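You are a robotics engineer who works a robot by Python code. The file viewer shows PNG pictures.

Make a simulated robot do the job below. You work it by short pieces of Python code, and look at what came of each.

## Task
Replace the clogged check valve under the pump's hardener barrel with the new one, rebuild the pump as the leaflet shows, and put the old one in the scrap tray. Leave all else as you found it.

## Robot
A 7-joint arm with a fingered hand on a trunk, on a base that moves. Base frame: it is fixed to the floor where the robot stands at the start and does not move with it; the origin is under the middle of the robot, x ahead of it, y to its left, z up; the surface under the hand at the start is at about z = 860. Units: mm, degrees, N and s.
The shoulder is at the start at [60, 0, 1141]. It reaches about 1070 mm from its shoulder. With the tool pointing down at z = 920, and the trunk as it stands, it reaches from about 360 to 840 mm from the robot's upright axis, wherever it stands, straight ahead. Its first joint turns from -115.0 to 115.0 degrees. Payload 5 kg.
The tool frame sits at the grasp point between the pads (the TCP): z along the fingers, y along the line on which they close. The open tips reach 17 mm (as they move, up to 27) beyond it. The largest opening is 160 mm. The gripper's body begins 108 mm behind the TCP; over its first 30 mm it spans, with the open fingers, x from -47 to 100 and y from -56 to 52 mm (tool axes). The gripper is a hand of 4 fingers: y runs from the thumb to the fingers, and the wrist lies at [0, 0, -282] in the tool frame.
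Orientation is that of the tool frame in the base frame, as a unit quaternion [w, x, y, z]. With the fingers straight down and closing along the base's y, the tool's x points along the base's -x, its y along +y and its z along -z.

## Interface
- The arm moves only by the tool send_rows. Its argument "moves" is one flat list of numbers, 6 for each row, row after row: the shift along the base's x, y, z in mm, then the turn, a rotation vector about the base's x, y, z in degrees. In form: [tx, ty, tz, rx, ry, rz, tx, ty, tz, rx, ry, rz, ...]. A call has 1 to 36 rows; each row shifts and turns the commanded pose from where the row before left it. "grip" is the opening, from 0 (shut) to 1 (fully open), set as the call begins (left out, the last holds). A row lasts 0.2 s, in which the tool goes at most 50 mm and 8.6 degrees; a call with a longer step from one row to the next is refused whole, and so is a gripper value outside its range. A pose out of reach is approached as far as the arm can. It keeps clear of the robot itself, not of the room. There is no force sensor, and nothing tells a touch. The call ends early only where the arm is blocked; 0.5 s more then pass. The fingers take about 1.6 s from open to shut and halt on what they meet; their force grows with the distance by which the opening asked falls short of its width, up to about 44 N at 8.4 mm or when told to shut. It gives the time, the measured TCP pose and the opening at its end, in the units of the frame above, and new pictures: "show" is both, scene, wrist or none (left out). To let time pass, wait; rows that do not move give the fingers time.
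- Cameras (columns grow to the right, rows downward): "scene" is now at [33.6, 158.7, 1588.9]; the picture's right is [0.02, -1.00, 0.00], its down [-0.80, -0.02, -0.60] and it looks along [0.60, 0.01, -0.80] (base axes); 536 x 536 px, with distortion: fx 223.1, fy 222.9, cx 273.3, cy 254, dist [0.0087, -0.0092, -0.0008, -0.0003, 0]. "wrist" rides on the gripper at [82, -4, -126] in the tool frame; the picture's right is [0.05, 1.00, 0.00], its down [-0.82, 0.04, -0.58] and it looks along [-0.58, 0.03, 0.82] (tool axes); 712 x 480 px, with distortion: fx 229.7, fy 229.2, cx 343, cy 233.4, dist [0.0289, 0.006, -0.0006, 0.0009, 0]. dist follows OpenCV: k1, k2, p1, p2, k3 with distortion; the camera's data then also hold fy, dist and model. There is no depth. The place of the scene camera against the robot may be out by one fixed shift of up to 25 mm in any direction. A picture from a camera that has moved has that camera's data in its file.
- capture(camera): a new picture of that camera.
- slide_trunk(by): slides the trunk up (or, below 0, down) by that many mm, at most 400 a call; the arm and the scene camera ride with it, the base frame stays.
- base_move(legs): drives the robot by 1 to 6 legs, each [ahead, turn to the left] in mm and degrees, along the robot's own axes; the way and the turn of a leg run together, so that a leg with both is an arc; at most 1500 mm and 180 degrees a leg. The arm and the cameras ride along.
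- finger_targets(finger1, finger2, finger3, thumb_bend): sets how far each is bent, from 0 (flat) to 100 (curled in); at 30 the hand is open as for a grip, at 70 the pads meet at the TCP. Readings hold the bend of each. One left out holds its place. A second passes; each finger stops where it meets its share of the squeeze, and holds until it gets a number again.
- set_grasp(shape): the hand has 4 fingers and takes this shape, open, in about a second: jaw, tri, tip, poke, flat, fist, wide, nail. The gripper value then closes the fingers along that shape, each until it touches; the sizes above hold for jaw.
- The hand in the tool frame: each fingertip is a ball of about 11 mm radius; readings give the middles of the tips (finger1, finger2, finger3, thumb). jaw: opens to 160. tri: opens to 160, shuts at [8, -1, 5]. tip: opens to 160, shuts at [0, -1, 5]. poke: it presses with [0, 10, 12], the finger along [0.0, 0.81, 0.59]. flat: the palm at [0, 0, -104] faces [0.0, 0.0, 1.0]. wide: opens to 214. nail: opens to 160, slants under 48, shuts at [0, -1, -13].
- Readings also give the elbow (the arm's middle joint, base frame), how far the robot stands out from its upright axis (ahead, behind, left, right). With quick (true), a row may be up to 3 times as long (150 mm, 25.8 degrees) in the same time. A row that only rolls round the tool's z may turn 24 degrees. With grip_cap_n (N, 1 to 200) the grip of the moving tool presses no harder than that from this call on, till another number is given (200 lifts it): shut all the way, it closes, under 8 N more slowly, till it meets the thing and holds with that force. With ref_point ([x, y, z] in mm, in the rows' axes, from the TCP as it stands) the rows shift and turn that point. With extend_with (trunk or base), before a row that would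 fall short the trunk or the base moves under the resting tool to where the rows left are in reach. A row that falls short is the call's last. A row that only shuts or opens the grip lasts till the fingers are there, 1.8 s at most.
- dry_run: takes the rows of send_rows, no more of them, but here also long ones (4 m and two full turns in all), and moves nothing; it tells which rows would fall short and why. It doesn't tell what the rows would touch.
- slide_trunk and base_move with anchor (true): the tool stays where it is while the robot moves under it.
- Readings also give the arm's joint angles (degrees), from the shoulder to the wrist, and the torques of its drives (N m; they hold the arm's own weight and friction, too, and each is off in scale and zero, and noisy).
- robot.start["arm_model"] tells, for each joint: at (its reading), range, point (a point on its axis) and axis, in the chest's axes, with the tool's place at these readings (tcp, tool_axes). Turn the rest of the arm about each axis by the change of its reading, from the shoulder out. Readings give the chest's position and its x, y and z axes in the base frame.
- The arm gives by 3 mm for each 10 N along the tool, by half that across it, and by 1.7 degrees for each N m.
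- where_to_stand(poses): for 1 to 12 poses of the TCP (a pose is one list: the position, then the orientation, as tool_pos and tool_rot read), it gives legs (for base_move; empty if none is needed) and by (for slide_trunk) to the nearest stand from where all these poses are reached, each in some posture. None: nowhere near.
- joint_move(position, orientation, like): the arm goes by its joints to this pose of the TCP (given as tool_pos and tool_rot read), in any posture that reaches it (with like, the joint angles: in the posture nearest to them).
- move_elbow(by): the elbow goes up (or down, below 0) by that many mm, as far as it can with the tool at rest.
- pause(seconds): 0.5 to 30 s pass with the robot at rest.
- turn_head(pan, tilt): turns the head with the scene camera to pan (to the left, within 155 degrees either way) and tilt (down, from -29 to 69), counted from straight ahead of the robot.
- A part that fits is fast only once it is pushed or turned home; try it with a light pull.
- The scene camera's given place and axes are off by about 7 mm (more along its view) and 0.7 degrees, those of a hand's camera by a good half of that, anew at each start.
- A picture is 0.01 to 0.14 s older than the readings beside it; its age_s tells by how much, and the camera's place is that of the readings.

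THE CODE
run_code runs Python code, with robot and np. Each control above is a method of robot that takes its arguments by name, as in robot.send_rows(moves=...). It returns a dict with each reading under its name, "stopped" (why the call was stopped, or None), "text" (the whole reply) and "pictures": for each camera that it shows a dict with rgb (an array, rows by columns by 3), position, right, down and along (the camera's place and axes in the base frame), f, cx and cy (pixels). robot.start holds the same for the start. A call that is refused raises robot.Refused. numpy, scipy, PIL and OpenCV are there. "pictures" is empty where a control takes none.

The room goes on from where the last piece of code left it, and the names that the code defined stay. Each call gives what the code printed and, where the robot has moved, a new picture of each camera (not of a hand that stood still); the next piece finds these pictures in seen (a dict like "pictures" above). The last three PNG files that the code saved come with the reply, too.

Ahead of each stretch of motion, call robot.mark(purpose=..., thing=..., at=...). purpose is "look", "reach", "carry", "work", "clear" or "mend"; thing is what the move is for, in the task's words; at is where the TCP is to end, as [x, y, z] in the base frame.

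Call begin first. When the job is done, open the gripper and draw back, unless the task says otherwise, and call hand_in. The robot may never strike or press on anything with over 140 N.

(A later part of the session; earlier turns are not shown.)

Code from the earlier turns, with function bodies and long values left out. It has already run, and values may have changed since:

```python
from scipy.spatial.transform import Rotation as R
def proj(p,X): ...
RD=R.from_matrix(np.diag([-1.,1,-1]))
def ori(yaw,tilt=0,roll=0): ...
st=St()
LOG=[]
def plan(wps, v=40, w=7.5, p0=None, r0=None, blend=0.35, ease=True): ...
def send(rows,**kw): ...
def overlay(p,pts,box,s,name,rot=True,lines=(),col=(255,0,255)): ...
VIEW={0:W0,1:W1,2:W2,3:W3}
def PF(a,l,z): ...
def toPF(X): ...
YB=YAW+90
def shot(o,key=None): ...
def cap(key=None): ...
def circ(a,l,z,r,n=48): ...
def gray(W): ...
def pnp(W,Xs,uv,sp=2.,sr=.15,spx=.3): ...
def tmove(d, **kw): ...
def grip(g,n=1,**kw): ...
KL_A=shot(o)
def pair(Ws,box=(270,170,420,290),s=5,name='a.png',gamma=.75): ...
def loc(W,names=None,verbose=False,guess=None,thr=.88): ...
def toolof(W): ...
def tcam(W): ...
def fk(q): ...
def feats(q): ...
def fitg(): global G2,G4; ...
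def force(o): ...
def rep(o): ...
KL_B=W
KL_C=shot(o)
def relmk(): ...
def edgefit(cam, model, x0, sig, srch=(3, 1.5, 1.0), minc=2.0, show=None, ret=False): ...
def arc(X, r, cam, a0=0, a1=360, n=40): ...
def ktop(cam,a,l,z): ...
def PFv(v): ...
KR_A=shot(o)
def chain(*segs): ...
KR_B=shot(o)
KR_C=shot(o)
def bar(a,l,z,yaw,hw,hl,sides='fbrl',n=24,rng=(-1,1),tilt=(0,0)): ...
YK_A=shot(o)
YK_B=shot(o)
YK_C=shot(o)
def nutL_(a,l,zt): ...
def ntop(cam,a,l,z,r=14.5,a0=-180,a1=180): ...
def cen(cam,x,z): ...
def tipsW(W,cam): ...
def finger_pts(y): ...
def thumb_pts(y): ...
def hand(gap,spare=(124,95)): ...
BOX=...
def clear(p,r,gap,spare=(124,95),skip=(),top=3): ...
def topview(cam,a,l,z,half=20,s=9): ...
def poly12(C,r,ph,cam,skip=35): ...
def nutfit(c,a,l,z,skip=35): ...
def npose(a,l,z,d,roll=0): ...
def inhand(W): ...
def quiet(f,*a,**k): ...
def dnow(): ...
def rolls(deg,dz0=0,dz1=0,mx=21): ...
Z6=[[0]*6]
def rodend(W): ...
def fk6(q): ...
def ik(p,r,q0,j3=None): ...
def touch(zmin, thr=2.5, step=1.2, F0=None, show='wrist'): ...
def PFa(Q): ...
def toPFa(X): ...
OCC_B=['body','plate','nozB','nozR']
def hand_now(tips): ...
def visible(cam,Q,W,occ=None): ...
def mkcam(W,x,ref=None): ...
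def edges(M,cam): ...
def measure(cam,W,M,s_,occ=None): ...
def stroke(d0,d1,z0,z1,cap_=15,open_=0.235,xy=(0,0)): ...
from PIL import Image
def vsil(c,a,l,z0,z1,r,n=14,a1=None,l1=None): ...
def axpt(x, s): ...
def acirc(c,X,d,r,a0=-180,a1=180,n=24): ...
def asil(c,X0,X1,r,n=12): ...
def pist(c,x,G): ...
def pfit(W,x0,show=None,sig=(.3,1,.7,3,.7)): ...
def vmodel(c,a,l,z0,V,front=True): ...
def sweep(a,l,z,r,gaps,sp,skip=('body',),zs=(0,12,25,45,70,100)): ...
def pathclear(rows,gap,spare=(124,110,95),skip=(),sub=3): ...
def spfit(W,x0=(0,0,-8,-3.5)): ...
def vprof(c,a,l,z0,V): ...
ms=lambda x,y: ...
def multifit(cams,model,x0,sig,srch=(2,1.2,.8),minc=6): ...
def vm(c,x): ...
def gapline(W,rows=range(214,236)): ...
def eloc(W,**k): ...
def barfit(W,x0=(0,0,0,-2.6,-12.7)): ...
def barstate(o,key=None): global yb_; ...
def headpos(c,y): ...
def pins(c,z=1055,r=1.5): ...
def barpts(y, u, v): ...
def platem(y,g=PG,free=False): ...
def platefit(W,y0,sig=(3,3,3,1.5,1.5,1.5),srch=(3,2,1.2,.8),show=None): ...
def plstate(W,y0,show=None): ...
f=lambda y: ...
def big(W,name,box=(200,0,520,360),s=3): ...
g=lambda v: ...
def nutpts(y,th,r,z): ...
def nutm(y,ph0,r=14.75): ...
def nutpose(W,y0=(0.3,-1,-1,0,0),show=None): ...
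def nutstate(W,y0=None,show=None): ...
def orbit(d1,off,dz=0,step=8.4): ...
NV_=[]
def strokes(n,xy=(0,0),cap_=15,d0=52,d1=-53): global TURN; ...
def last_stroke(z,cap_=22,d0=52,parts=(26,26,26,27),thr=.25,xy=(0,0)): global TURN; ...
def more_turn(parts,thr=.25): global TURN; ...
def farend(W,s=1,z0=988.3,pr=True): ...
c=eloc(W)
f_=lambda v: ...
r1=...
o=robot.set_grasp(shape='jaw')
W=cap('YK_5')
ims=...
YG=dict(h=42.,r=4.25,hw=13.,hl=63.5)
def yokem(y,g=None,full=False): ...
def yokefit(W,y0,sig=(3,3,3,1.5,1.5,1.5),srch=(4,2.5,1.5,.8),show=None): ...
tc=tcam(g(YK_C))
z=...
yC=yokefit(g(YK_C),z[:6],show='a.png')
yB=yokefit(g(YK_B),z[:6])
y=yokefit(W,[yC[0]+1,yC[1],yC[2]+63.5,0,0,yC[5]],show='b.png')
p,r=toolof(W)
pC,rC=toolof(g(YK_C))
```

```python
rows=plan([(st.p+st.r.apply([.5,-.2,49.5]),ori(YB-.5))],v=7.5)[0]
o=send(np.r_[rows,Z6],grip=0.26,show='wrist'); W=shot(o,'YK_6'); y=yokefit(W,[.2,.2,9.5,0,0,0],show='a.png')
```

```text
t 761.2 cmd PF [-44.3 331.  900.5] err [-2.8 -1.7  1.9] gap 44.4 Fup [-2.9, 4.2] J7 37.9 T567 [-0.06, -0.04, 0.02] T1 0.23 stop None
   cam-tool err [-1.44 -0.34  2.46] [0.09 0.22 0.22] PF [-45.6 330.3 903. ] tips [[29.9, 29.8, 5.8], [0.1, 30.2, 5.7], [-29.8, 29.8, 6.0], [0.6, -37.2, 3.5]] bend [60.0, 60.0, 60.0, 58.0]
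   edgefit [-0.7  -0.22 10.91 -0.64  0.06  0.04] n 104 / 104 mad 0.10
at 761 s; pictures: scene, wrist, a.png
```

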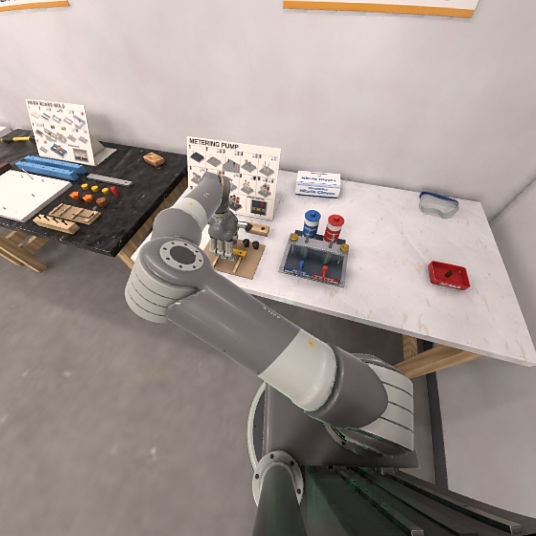

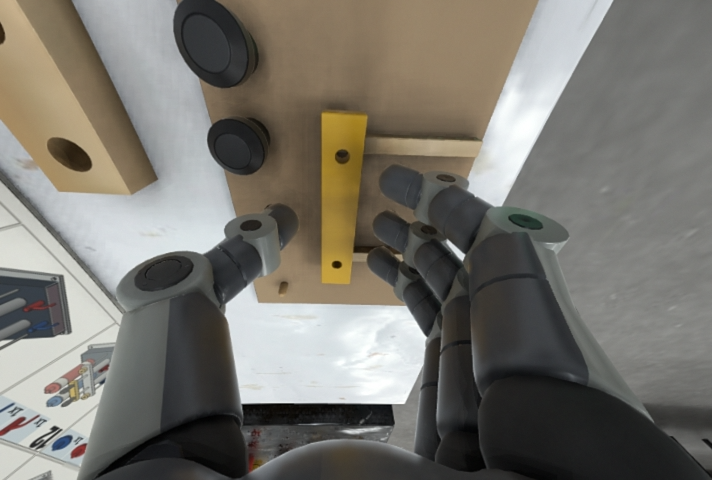

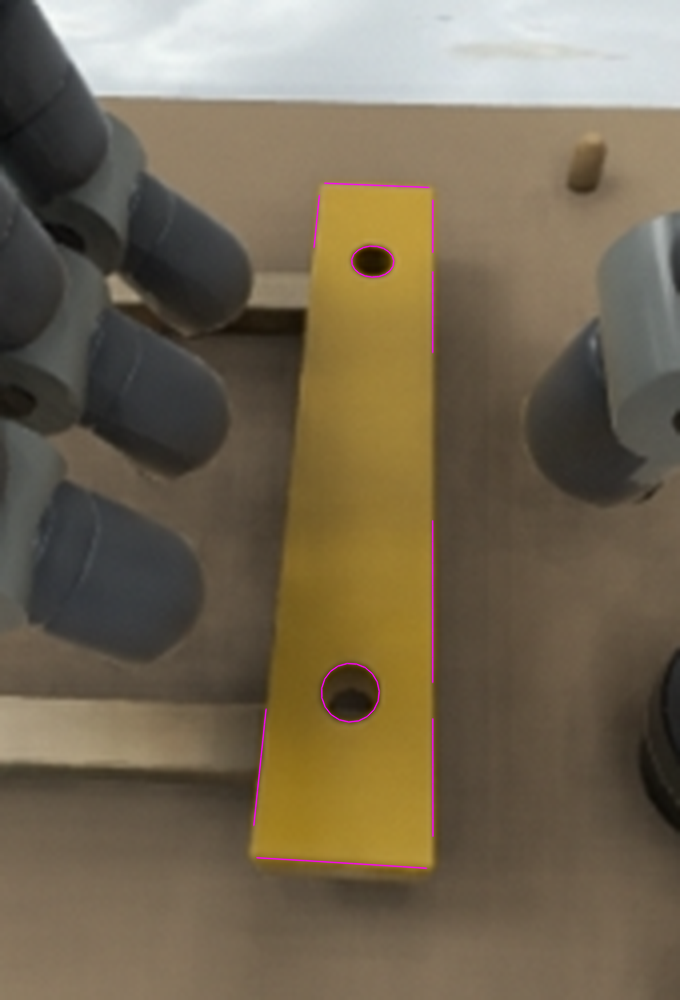

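```python
F0=np.array(force(st.last))
rows=plan([(st.p+st.r.apply([-.8,-.2,15.1]),None)],v=6)[0]
o=send(np.r_[rows,Z6],show='wrist'); W=shot(o,'YK_7'); y=yokefit(W,[.1,0,-4.2,0,0,0]); print(np.array(force(o))-F0)
if abs(y[2]+4.2)<1.5 and not o['stopped']:
    o=send(Z6*2,grip=0,grip_cap_n=20,show='wrist'); W=shot(o,'YK_D'); yD=yokefit(W,y,sig=(3,3,3,3,1.5,1.5),show='a.png')
```

```text
t 762.4 cmd PF [-44.1 331.8 885.4] err [-2.5 -1.   2.3] gap 42.5 Fup [-3.8, 3.3] J7 37.1 T567 [-0.1, 0.04, -0.03] T1 0.14 stop None
   cam-tool err [-1.87 -0.02  2.16] [-0.12  0.22  0.24] PF [-45.9 331.3 887.6] tips [[29.9, 30.9, 6.6], [-0.1, 31.3, 5.6], [-30.1, 30.8, 6.1], [-0.8, -33.0, 3.4]] bend [60.0, 60.0, 60.0, 60.0]
   edgefit [ 0.2   0.17 -4.32  0.33 -0.1   0.04] n 103 / 104 mad 0.10
[-0.9 -0.9]
t 764.1 cmd PF [-44.1 331.8 885.4] err [-2.5 -1.   2.5] gap 20.0 Fup [-1.9, 2.2] J7 37.1 T567 [-0.08, -0.04, 0.01] T1 0.25 stop None
   cam-tool err [-1.84  0.01  2.39] [-0.11  0.21  0.24] PF [-45.9 331.3 887.8] tips [[30.1, 22.5, 5.6], [0.1, 21.8, 5.9], [-30.4, 21.1, 6.2], [0.1, -19.7, 4.0]] bend [65.0, 65.0, 65.0, 65.0]
   edgefit [ 0.28  1.32 -4.25  2.46 -0.17  0.37] n 104 / 104 mad 0.10
at 764 s; pictures: scene, wrist, a.png
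```

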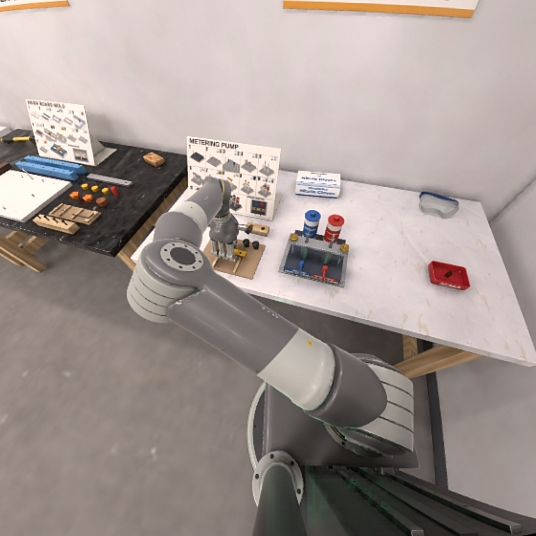

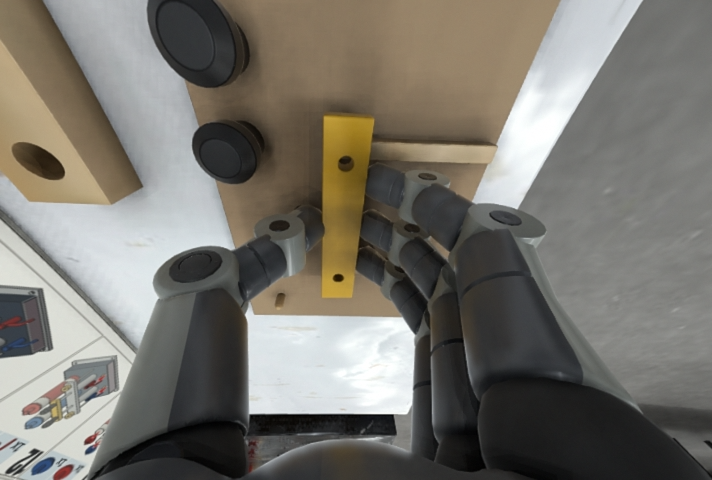

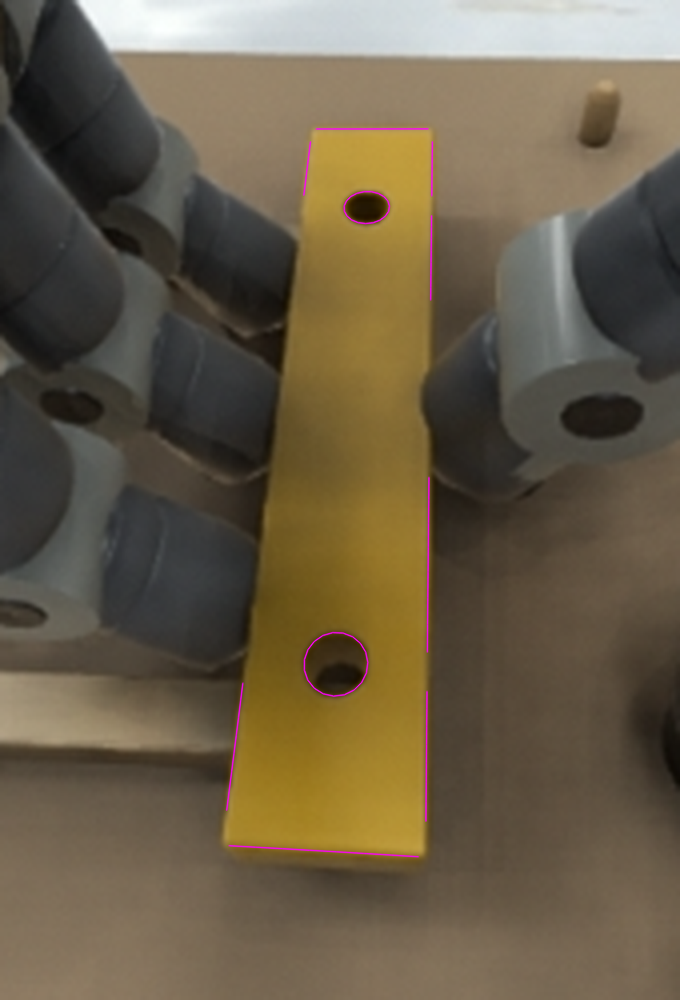

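```python
Ws=[VIEW['NR_12'],NV_[-1],NV_[-5],NV_[-7],NV_[-9],NV_[-10],NV_[-15]]
cs=[quiet(eloc,W_) for W_ in Ws]
for W_,c_ in zip(Ws,cs): print(toPF(c_['position']).round(0), [proj(c_,np.array([PF(0,l_,1045)]))[0].round() for l_ in (-41.5,41)])
ims=[]
for c_ in cs:
    row=[]
    for l_ in (-41.5,41):
        q=proj(c_,np.array([PF(0,l_,1043)]))[0].round().astype(int); box=(q[0]-45,q[1]-45,q[0]+45,q[1]+45)
        overlay(c_,[],box,3,'t.png',lines=vsil(c_,0,l_,1033,1051,3)+[circ(0,l_,1031.5,4.8)]); row.append(np.array(Image.open('t.png')))
    ims.append(np.concatenate(row,0))
Image.fromarray(np.concatenate(ims,1)).save('a.png')
```

```text
[  20. -168. 1128.] [array([315., 324.]), array([294., 383.])]
[ -18. -168. 1124.] [array([357., 329.]), array([376., 388.])]
[ -24.    9. 1127.] [array([  89., -323.]), array([303., 191.])]
[   4.    6. 1126.] [array([ 393., -398.]), array([344., 186.])]
[  31.   12. 1125.] [array([ 647., -253.]), array([383., 195.])]
[ -62.   31. 1126.] [array([-62.,  24.]), array([256., 223.])]
[  66.   39. 1125.] [array([710.,  89.]), array([425., 229.])]
at 764 s; pictures: t.png, a.png
```

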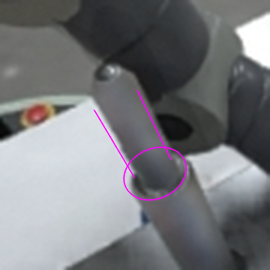

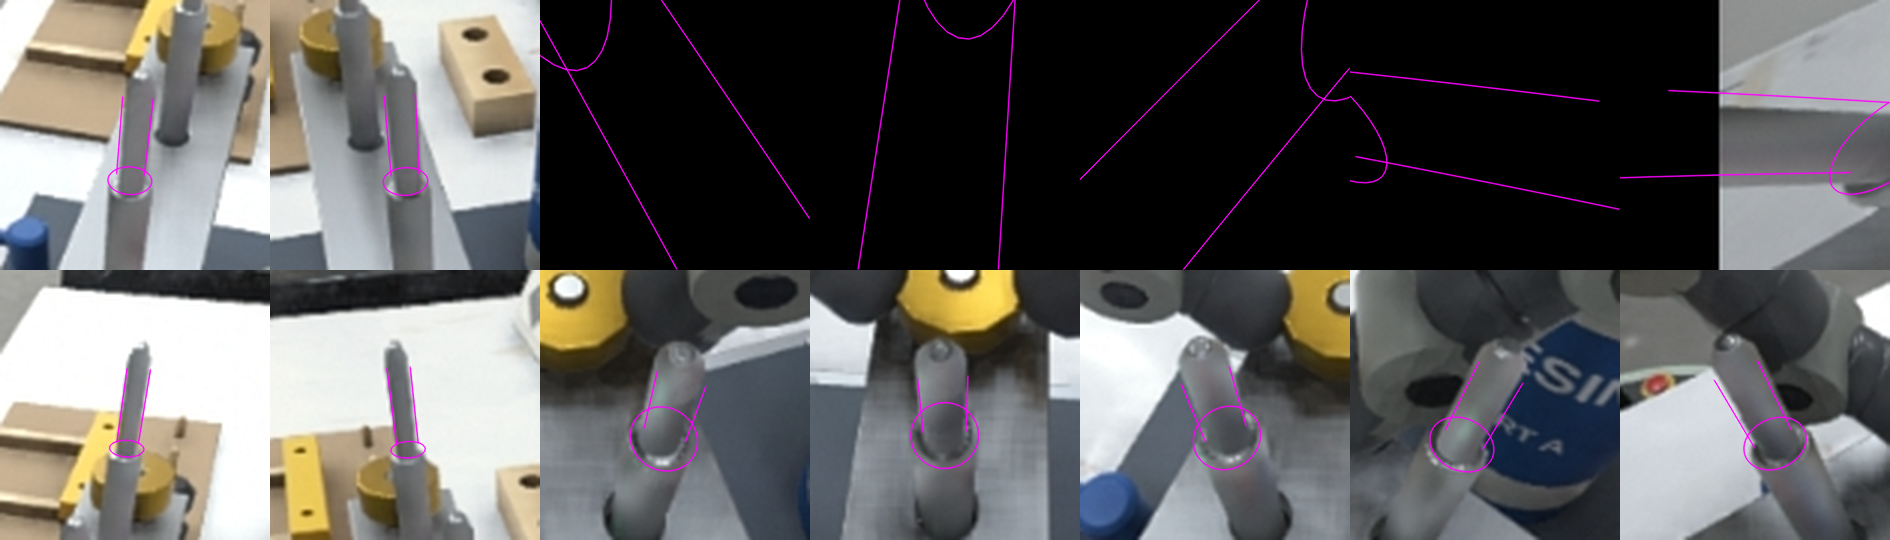

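```python
def pinm(c,x): # a,l at z=1033; a,l at z=1051; shoulder z
    return vsil(c,x[0],x[1],1035,1050,2.9,12,a1=x[2],l1=x[3])+[arc(PF(x[0],x[1],x[4]),4.8,c,-70,70,12)]+vsil(c,x[0]-(x[2]-x[0])*1.5,x[1]-(x[3]-x[1])*1.5,1012,1026,4.9,10,a1=x[0]-(x[2]-x[0])*.55,l1=x[1]-(x[3]-x[1])*.55)
xL=multifit([cs[i] for i in (0,1,2,4,5,6)],pinm,[0,41,0,41,1029.5],[1.5,1.5,1.5,1.5,3],srch=(3,2,1.2,.8))
xR=multifit([cs[i] for i in (0,1)]+[quiet(eloc,NV_[-2]),quiet(eloc,VIEW['NL_8']),quiet(eloc,VIEW['NL_10'])],pinm,[0,-41.5,0,-41.5,1029.5],[1.5,1.5,1.5,1.5,3],srch=(3,2,1.2,.8))
ims=[]
for c_ in [cs[i] for i in (0,1,2,4,5,6)]+[quiet(eloc,VIEW['PL_A'])]:
    row=[]
    for x_ in (xR,xL):
        q=proj(c_,np.array([PF(0,x_[1],1036)]))[0].round().astype(int); box=(q[0]-45,q[1]-45,q[0]+45,q[1]+45)
        overlay(c_,[],box,3,'t.png',lines=pinm(c_,x_)); row.append(np.array(Image.open('t.png')))
    ims.append(np.concatenate(row,0))
Image.fromarray(np.concatenate(ims,1)).save('a.png')
cA=quiet(eloc,g(YK_A)) if 'cmd' in g(YK_A) else None
print(toPF(toolof(g(YK_A))[0]))
```

```text
multifit [  -0.23   41.66   -0.32   41.7  1032.05] mad 0.18
multifit [   0.49  -42.08    0.49  -42.02 1030.73] mad 0.19
[  -0.26    0.59 1040.52]
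at 764 s; pictures: t.png, a.png
```

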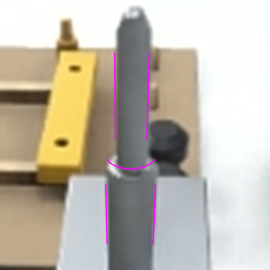

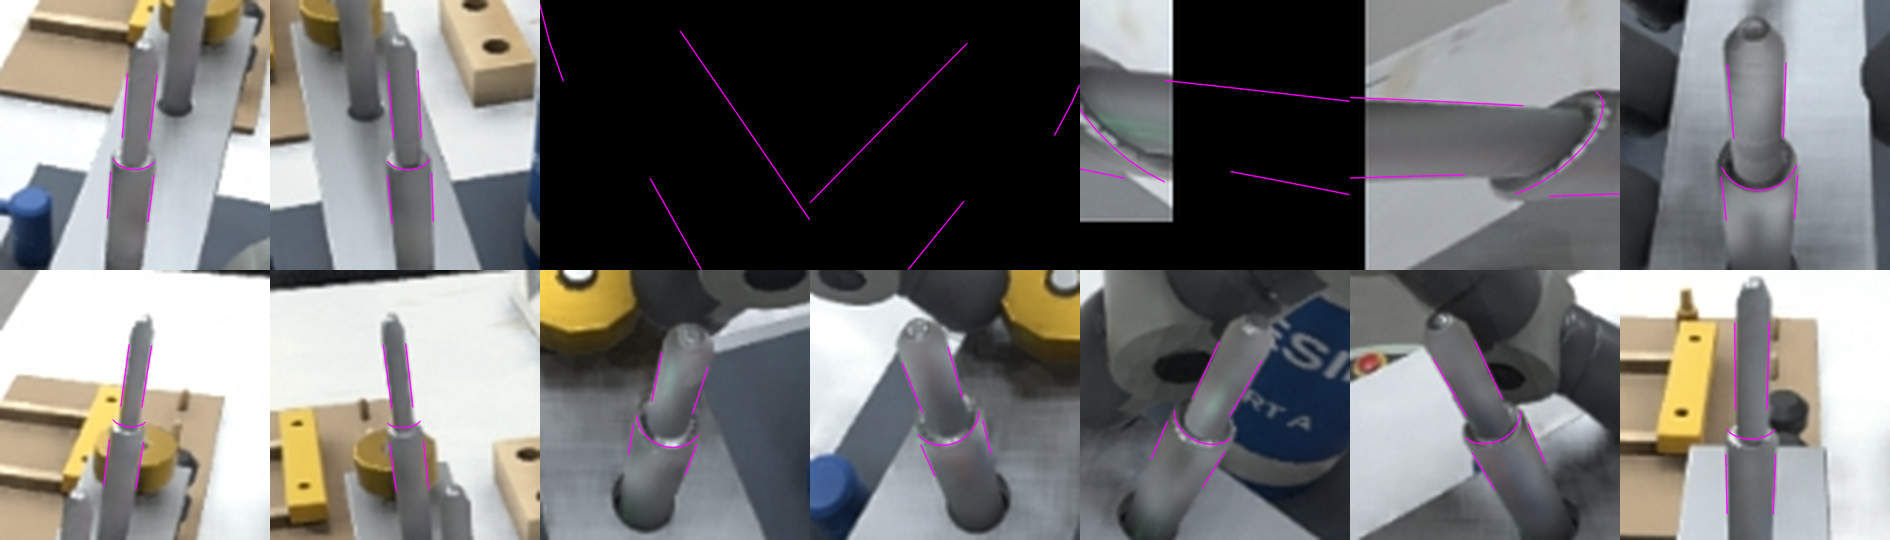

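```python
PINS=np.array([[.49,-42.05],[-.3,41.7]]); YT=12
def ykstate(W,y0,show=None):
    y=yokefit(W,y0,sig=(3,3,3,2,1.5,1.5),srch=(2,1.2,.8),show=show)
    p,r=toolof(W); C=toPF(p+r.apply(y[:3])); BOX['yoke']=(C[0]-14,C[0]+14,C[1]-66,C[1]+66,C[2]-13,C[2]+1)
    if 'yoke' not in OCC_B: OCC_B.append('yoke')
    c=eloc(W)
    H=np.array([[toPF(c['tp']+c['tr'].apply(barpts(y,[u],[0])[0]+R.from_rotvec(np.radians(y[3:6])).apply([0,0,t]))) for u in (42,-42)] for t in (0,YT)])
    print('top holes',H[0].round(2).tolist(),'underside',H[1].round(2).tolist(),'off',(H[1][:,:2]-PINS).round(2).tolist()); return y,c,H
rY=ori(YB+.7,0,2.6); pY=PF(.1,-.2,1074)-rY.apply(yD[:3])-PFv([-3,-1.8,1])
print(toPF(pY))
robot.mark(purpose='carry',thing='yoke',at=[float(x) for x in pY-[0,0,30]])
r1=chain(([(st.p+[0,0,16],None)],dict(v=8,ease=False)),([(PF(-40,315,1010),None),(PF(-20,200,1092),rY),(pY+[0,0,22],rY),(pY,None)],dict(v=36,blend=.4)))
del BOX['yoke']
print(pathclear(r1,24,spare=(None,),skip=('st1','st2','mat')),len(r1))
o=send(np.r_[r1,Z6],show='wrist'); W=shot(o,'YK_8'); y,c,H=ykstate(W,yD,show='a.png'); print(pins(c))
```

```text
[   4.22    1.89 1068.69]
[(10.5, 'rodB', 'f3_0', 16), (22.7, 'kL', 'th_1', 0), (86.9, 'nutL', 'f1_0', 10), (128.2, 'plate', 'f1_0', 7)] 17
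t 768.0 cmd PF [   4.2    1.9 1068.7] err [-3.6 -1.2  1.3] gap 20.0 Fup [-4.0, 1.0] J7 8.7 T567 [-0.22, -0.02, 0.02] T1 -0.15 stop None
   cam-tool err [-2.07 -1.44  1.77] [ 0.11 -0.04 -0.08] PF [   2.6   -0.  1070.5] tips [[29.7, 21.2, 6.7], [0.1, 21.8, 5.9], [-30.4, 21.1, 6.2], [-0.2, -21.4, 3.5]] bend [65.0, 65.0, 65.0, 65.0]
   edgefit [ 0.84  0.94 -5.48  2.86  0.57  0.27] n 100 / 104 mad 0.12
   eloc n=192 mad 0.13 tool PF [   1.49   -1.16 1070.08] vis-cmd [-2.73 -3.05  1.39] [ 0.08  0.04 -0.01]
top holes [[1.13, -44.02, 1075.97], [0.5, 39.98, 1075.23]] underside [[1.18, -44.12, 1063.97], [0.54, 39.87, 1063.23]] off [[0.69, -2.07], [0.84, -1.83]]
   edgefit [  0.65 -42.83] n 10 / 34 mad 0.20
   edgefit [ 0.33 40.21] n 8 / 34 mad 0.33
[array([  0.65, -42.83]), array([ 0.33, 40.21])]
at 768 s; pictures: scene, wrist, a.png
```

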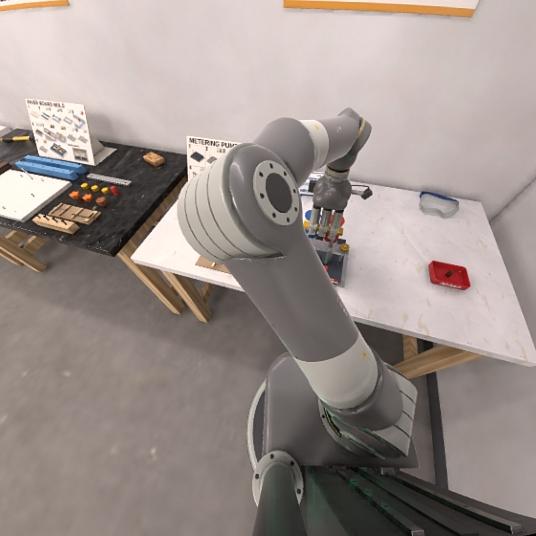

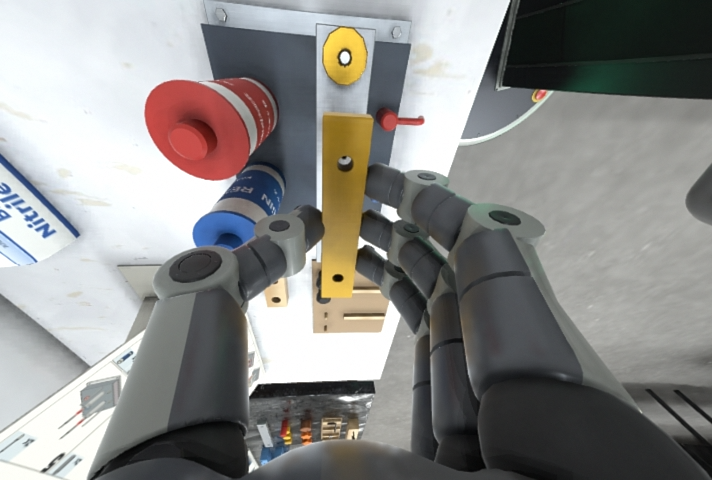

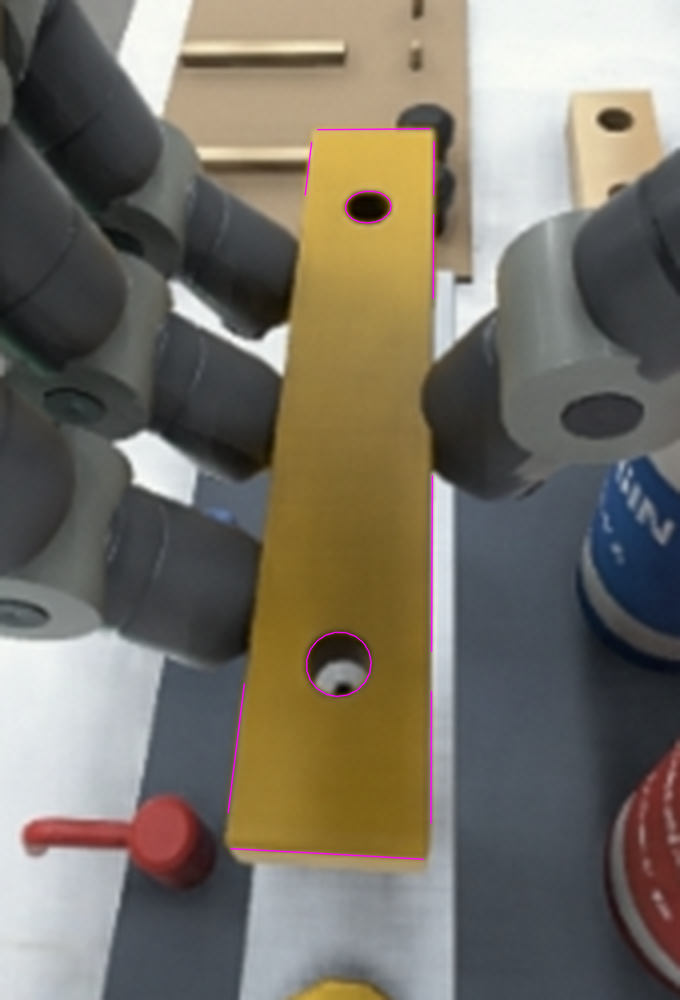

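```python
o=send([list(PFv([-.75,1.5,-3]))+[0,0,0],[0,0,-3,0,0,0]]+Z6,show='wrist'); W=shot(o,'YK_9'); y,c,H=ykstate(W,yD,show='a.png'); F0=np.array(force(o))
```

```text
t 768.7 cmd PF [   3.5    3.4 1062.7] err [-2.8 -1.   2.7] gap 20.0 Fup [-7.6, 0.8] J7 8.4 T567 [-0.12, -0.04, -0.02] T1 0.34 stop None
   cam-tool err [-2.57 -0.49  2.34] [ 0.02 -0.02 -0.14] PF [   1.1    2.3 1065. ] tips [[29.7, 21.2, 6.7], [0.1, 21.8, 5.9], [-30.4, 21.1, 6.2], [-0.2, -21.4, 3.5]] bend [65.0, 65.0, 65.0, 65.0]
   edgefit [ 0.83  0.93 -5.42  2.75  0.5   0.26] n 96 / 104 mad 0.10
   eloc n=191 mad 0.14 tool PF [   0.68    1.72 1065.28] vis-cmd [-2.79 -1.67  2.59] [-0.03  0.   -0.04]
top holes [[0.3, -41.11, 1071.12], [-0.3, 42.88, 1070.34]] underside [[0.34, -41.22, 1059.12], [-0.26, 42.77, 1058.34]] off [[-0.15, 0.83], [0.04, 1.07]]
at 769 s; pictures: scene, wrist, a.png
```

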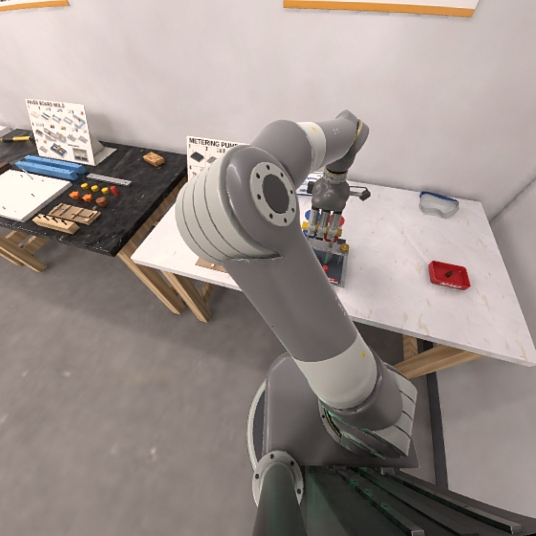

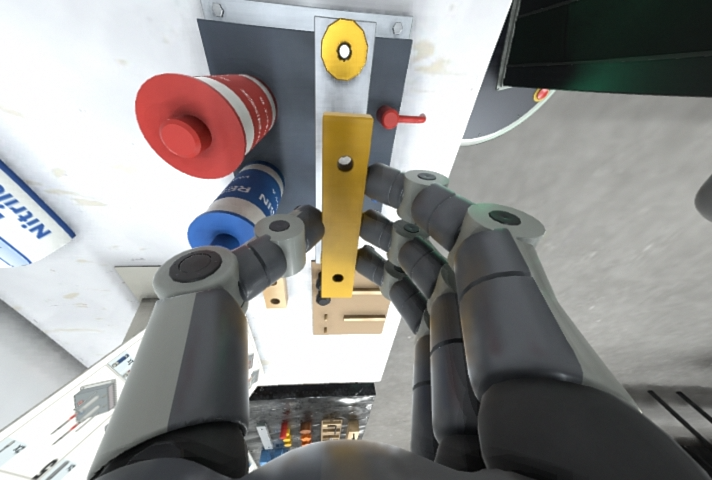

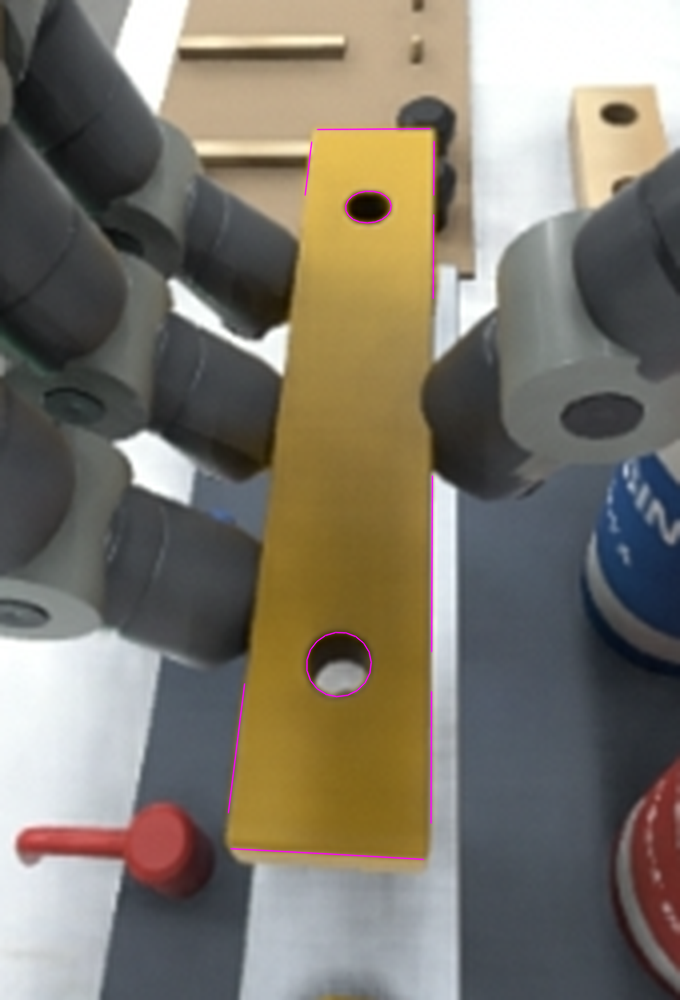

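```python
o=send([list(PFv([0,-.9,-1.5]))+[0,0,0],[0,0,-2,0,0,0]],show='wrist'); print(np.array(force(o))-F0)
o=touch(1053,thr=7,step=2.1,F0=F0); W=cap('YK_10'); y,c,H=ykstate(W,yD,show='a.png')
```

```text
t 769.4 cmd PF [   3.5    2.5 1059.2] err [-3.4 -1.3  2.6] gap 20.0 Fup [-7.3, 2.0] J7 8.0 T567 [-0.14, -0.03, -0.01] T1 -0.09 stop None
[0.3 1.2]
   z 1057.1 dF [1.  0.1]
   z 1055.0 dF [2.4 0.7]
   z 1053.0 dF [-1.7  1.2]
   cap err [-3.06 -2.7   1.92] [ 0.02  0.05 -0.03] PF [   1.2   -0.9 1054.9] age 0.134 tips None
   edgefit [ 0.86  0.95 -5.55  3.09  0.6   0.24] n 95 / 104 mad 0.13
   eloc n=190 mad 0.14 tool PF [   1.4     0.09 1054.68] vis-cmd [-2.06 -2.4   1.68] [ 0.02 -0.01 -0.04]
top holes [[1.03, -42.77, 1060.69], [0.41, 41.22, 1059.84]] underside [[1.14, -42.89, 1048.69], [0.51, 41.1, 1047.84]] off [[0.65, -0.84], [0.81, -0.6]]
at 771 s; pictures: scene, wrist, a.png
```

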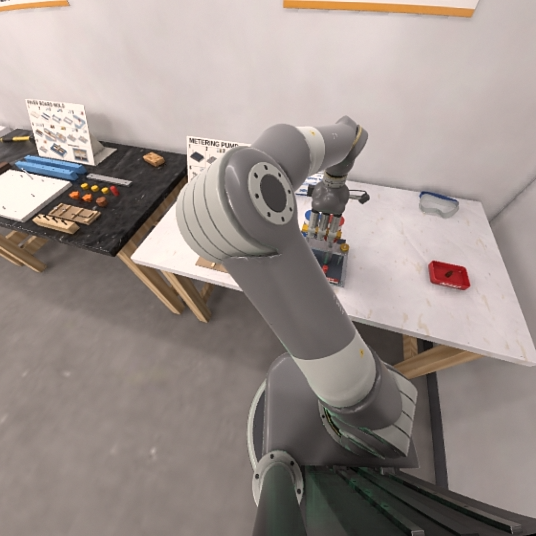

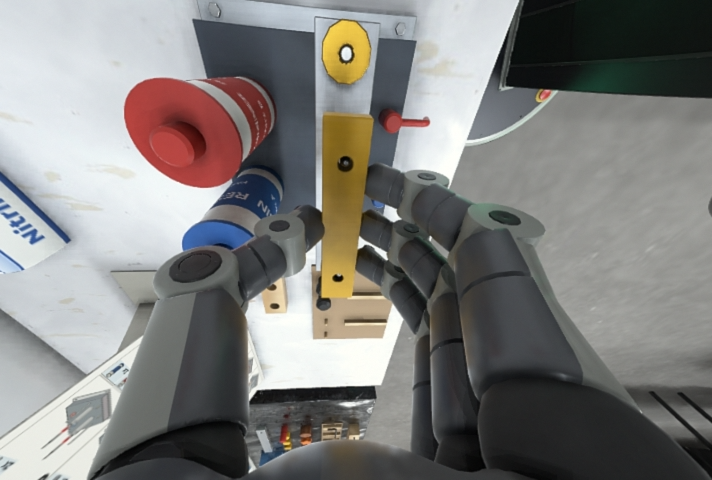

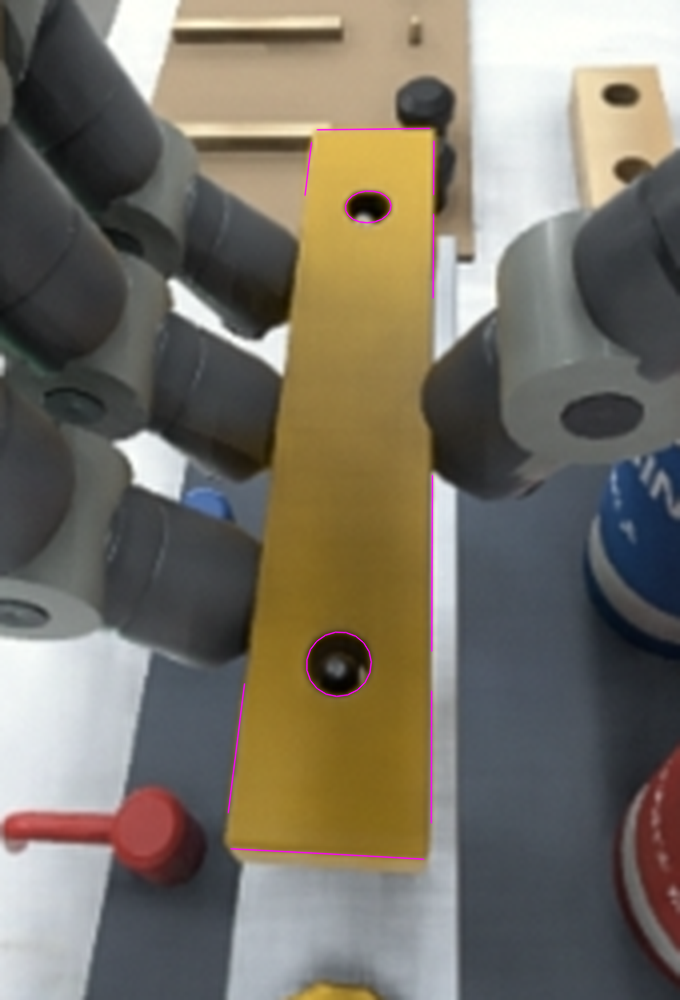

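```python
F0=np.array(force(st.last))
o=send([list(PFv([-.6,.2,-3]))+[0,0,0],[0,0,-5,0,0,0],[0,0,-5,0,0,0]],show='wrist'); print(np.array(force(o))-F0)
o=touch(1036.4,thr=6,step=1.8,F0=F0); W=cap('YK_11'); y,c,H=ykstate(W,yD)
ims=[np.array(Image.fromarray(g(v)['rgb']).crop((260,20,430,330)).resize((680,1240),Image.LANCZOS).rotate(180)) for v in (YK_A,W)]
Image.fromarray(np.concatenate(ims,1)).save('a.png')
```

```text
t 772.0 cmd PF [   2.9    2.7 1040. ] err [-1.8 -0.6  2.2] gap 20.0 Fup [-7.8, 1.7] J7 6.0 T567 [-0.18, 0.0, -0.04] T1 0.23 stop None
[ 1.5 -0.3]
   z 1038.2 dF [ 2.7 -0.9]
   z 1036.4 dF [ 1.2 -1.1]
   cap err [-3.1  -1.99  2.12] [ 0.01 -0.01 -0.16] PF [   0.4   -0.  1038.5] age 0.135 tips None
   edgefit [ 0.83  0.88 -5.42  2.38  0.4   0.31] n 92 / 104 mad 0.12
   eloc n=196 mad 0.14 tool PF [   0.81    1.07 1038.42] vis-cmd [-2.06 -1.62  2.02] [-0.   -0.   -0.06]
top holes [[0.43, -41.76, 1044.18], [-0.06, 42.24, 1043.57]] underside [[0.39, -41.85, 1032.18], [-0.1, 42.15, 1031.57]] off [[-0.1, 0.2], [0.2, 0.45]]
at 773 s; pictures: scene, wrist, a.png
```

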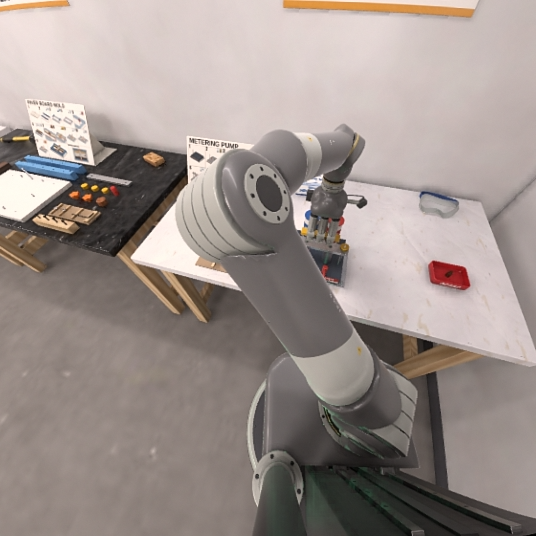

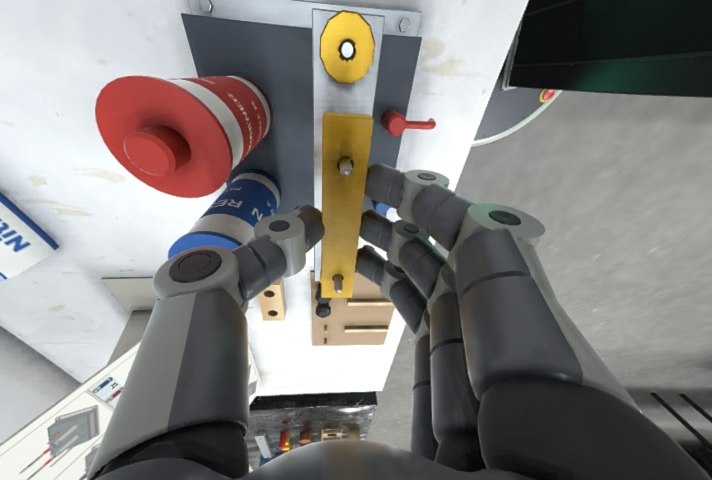

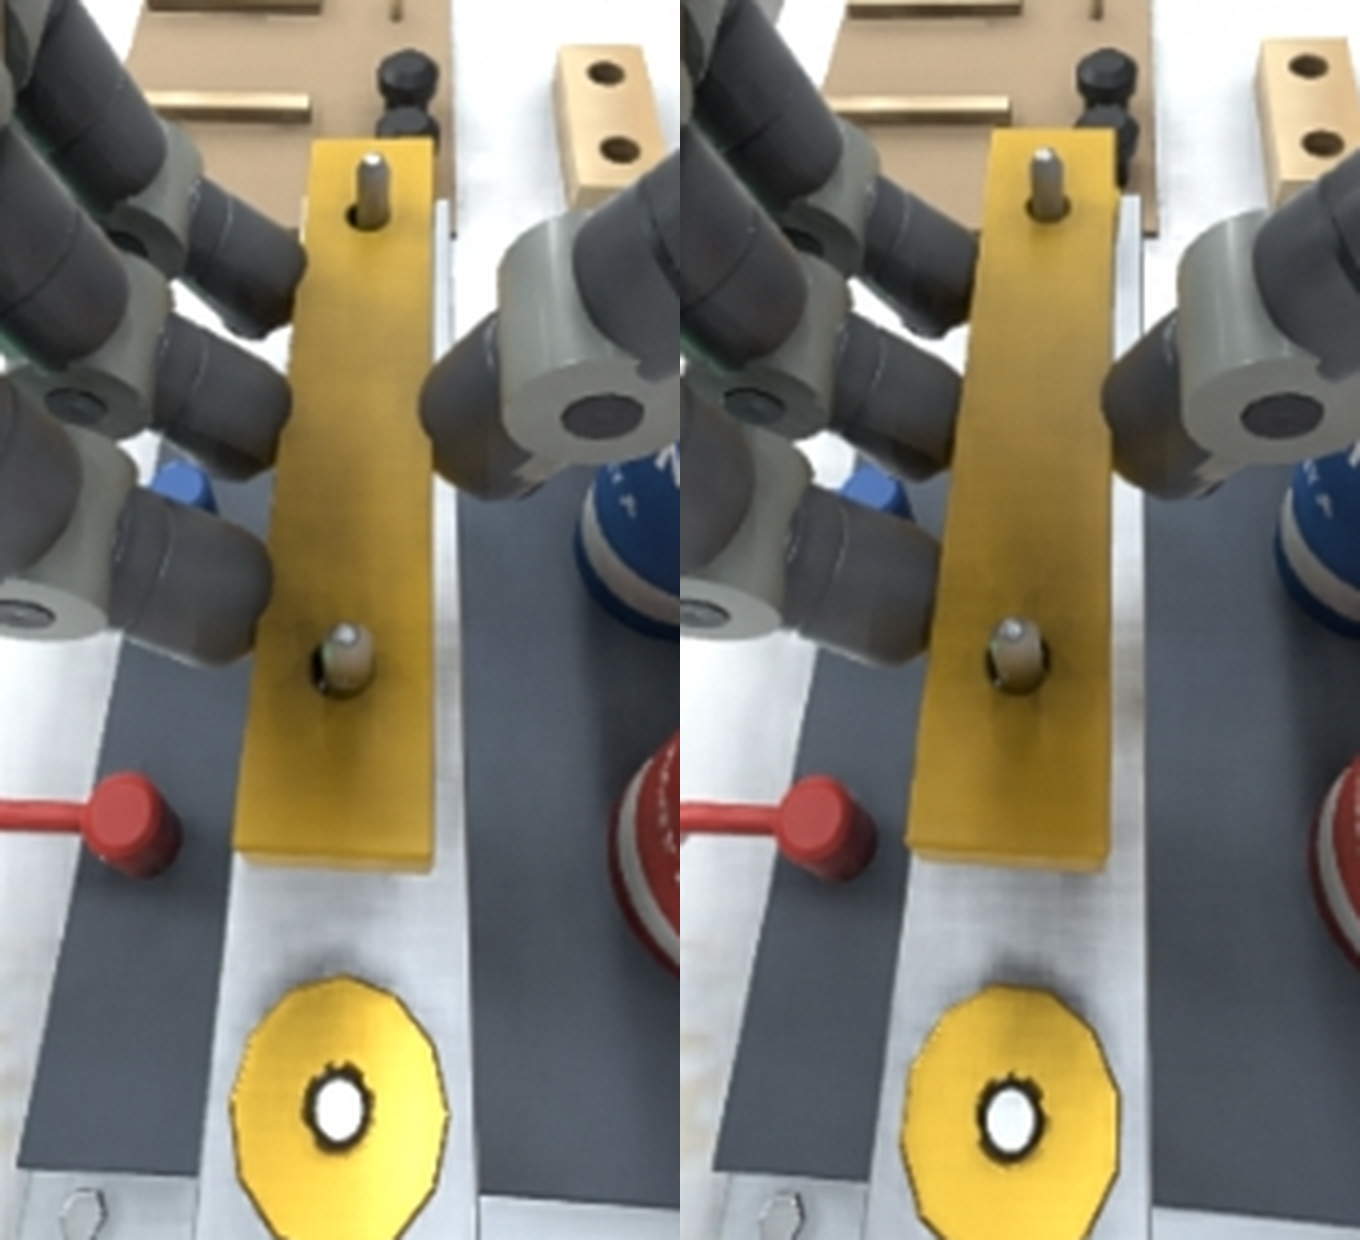

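```python
o=send([[0,0,-1.6,0,0,0]]+Z6,show='wrist'); W=shot(o,'YK_E'); y,c,H=ykstate(W,yD); print(np.array(force(o))-F0)
ims=[np.array(Image.fromarray((255*(g(v)['rgb']/255.)**.7).astype(np.uint8)).crop((240,130,460,330)).resize((660,600),Image.LANCZOS).rotate(180)) for v in (KL_A,KL_B,KL_C,KR_A,KR_B,KR_C)]
Image.fromarray(np.concatenate([np.concatenate(ims[:3],1),np.concatenate(ims[3:],1)],0)).save('a.png')
for v in (KL_A,KL_B,KL_C,KR_A,KR_B,KR_C): print(g(v).get('tips'),toPF(toolof(g(v))[0]).round(1))
for i,o_ in enumerate(LOG[:22]): print(i,o_['time'],toPF(np.array(o_['tool_pos'])).round(1),o_['shape'],o_['finger_gap'],np.array(force(o_)))
```

```text
t 773.7 cmd PF [   2.9    2.7 1034.8] err [-1.4 -0.9  3.7] gap 20.1 Fup [-5.8, 2.8] J7 5.4 T567 [-0.23, -0.19, 0.05] T1 0.07 stop None
   cam-tool err [-2.02 -1.05  3.17] [-0.02  0.01 -0.11] PF [   1.2    1.2 1038. ] tips [[29.7, 21.2, 6.7], [0.1, 21.8, 5.9], [-30.4, 21.1, 6.2], [-0.2, -21.4, 3.5]] bend [65.0, 65.0, 65.0, 65.0]
   edgefit [ 0.75  0.8  -5.43  2.21  0.39  0.32] n 91 / 104 mad 0.11
   eloc n=195 mad 0.07 tool PF [   0.53    0.66 1037.39] vis-cmd [-2.34 -2.03  2.59] [-0.02 -0.02 -0.06]
top holes [[0.23, -42.09, 1043.15], [-0.26, 41.91, 1042.55]] underside [[0.15, -42.17, 1031.15], [-0.33, 41.82, 1030.55]] off [[-0.34, -0.12], [-0.03, 0.12]]
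[3.5 0.8]
[[ 29.8 106.8  -0.3]
 [  0.4  21.6   6. ]
 [-30.1 106.    0. ]
 [ -0.6 -22.6   2.6]] [   0.2   42.6 1068.4]
[[ 29.7 108.3  -1. ]
 [  0.4  21.6   6. ]
 [-29.7 107.2  -0.7]
 [ -0.6 -22.6   2.6]] [ 10.3 285.4 894.3]
[[ 29.8 123.7 -14.1]
 [ -0.3  32.3   5.6]
 [-29.7 122.1 -12. ]
 [  0.3 -34.4   3.4]] [  9.9 285.5 894. ]
[[ 30.2 122.4 -12.1]
 [ -0.4  22.1   5.6]
 [-30.2 120.  -11. ]
 [ -0.3 -23.1   2.6]] [  -1.   -41.8 1068.6]
[[ 30.   94.4   3.7]
 [  0.8  22.6   4.8]
 [-30.6  95.1   5.4]
 [ -0.1 -22.3   2.2]] [ 10.  243.5 894.5]
[[ 29.7 124.3 -15. ]
 [  0.3  33.1   6.3]
 [-29.9 120.   -9.8]
 [  0.2 -34.9   3.1]] [ 10.5 243.  893.8]
0 3.3 [  -6.1  370.1 1048.8] jaw 160.0 [-0.1  0.8]
1 5.9 [ 217.3  424.3 1046.4] jaw 160.0 [-0.1 -0.1]
2 9.8 [-126.6    4.3  924.5] jaw 160.0 [ 0.4 -0.5]
3 13.3 [   0.1   37.3 1118.9] tip 66.3 [-1.3  0.7]
4 14.7 [  -0.9   42.6 1071.3] tip 46.3 [0.  1.5]
5 15.4 [  -0.2   42.3 1069.5] tip 45.1 [ 0.7 -0.1]
6 17.1 [   1.2   42.3 1068.6] tip 25.3 [ 0.2 -2. ]
7 17.9 [  -0.1   42.6 1070.9] tip 25.3 [-6. -4.]
8 18.8 [   1.    43.1 1077.3] tip 25.5 [ 0.1 -0.2]
9 20.1 [   0.6   42.  1114.3] tip 25.5 [ 0.6 -0.7]
10 23.1 [  9.8 285.4 896. ] tip 25.6 [-0.1  0.5]
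11 23.6 [  9.8 285.6 895.7] tip 25.6 [2.5 1.2]
12 25.1 [ 10.4 286.3 893.5] tip 44.9 [-0.7  1.1]
13 28.4 [   0.7  -40.4 1091.1] tip 44.6 [-1.1  0. ]
14 29.2 [  -1.1  -42.6 1069.7] tip 44.6 [-1.4  0.2]
15 30.5 [  -1.   -42.4 1069.9] tip 24.9 [0.  0.5]
16 31.9 [  -1.   -42.5 1081. ] tip 24.9 [0.4 1.3]
17 35.4 [ 10.6 243.6 895.7] tip 25.2 [3.2 2.7]
18 36.9 [ 10.5 243.4 894.6] tip 47.4 [-1.7  0.5]
19 38.0 [ 10.2 243.  953.5] tip 47.4 [-1.6  0.6]
20 42.1 [  -0.     0.8 1072.2] jaw 48.0 [0.9 0.6]
21 43.2 [   0.1    0.3 1041.3] jaw 38.2 [-3.3  1.4]
at 774 s; pictures: scene, wrist, a.png
```

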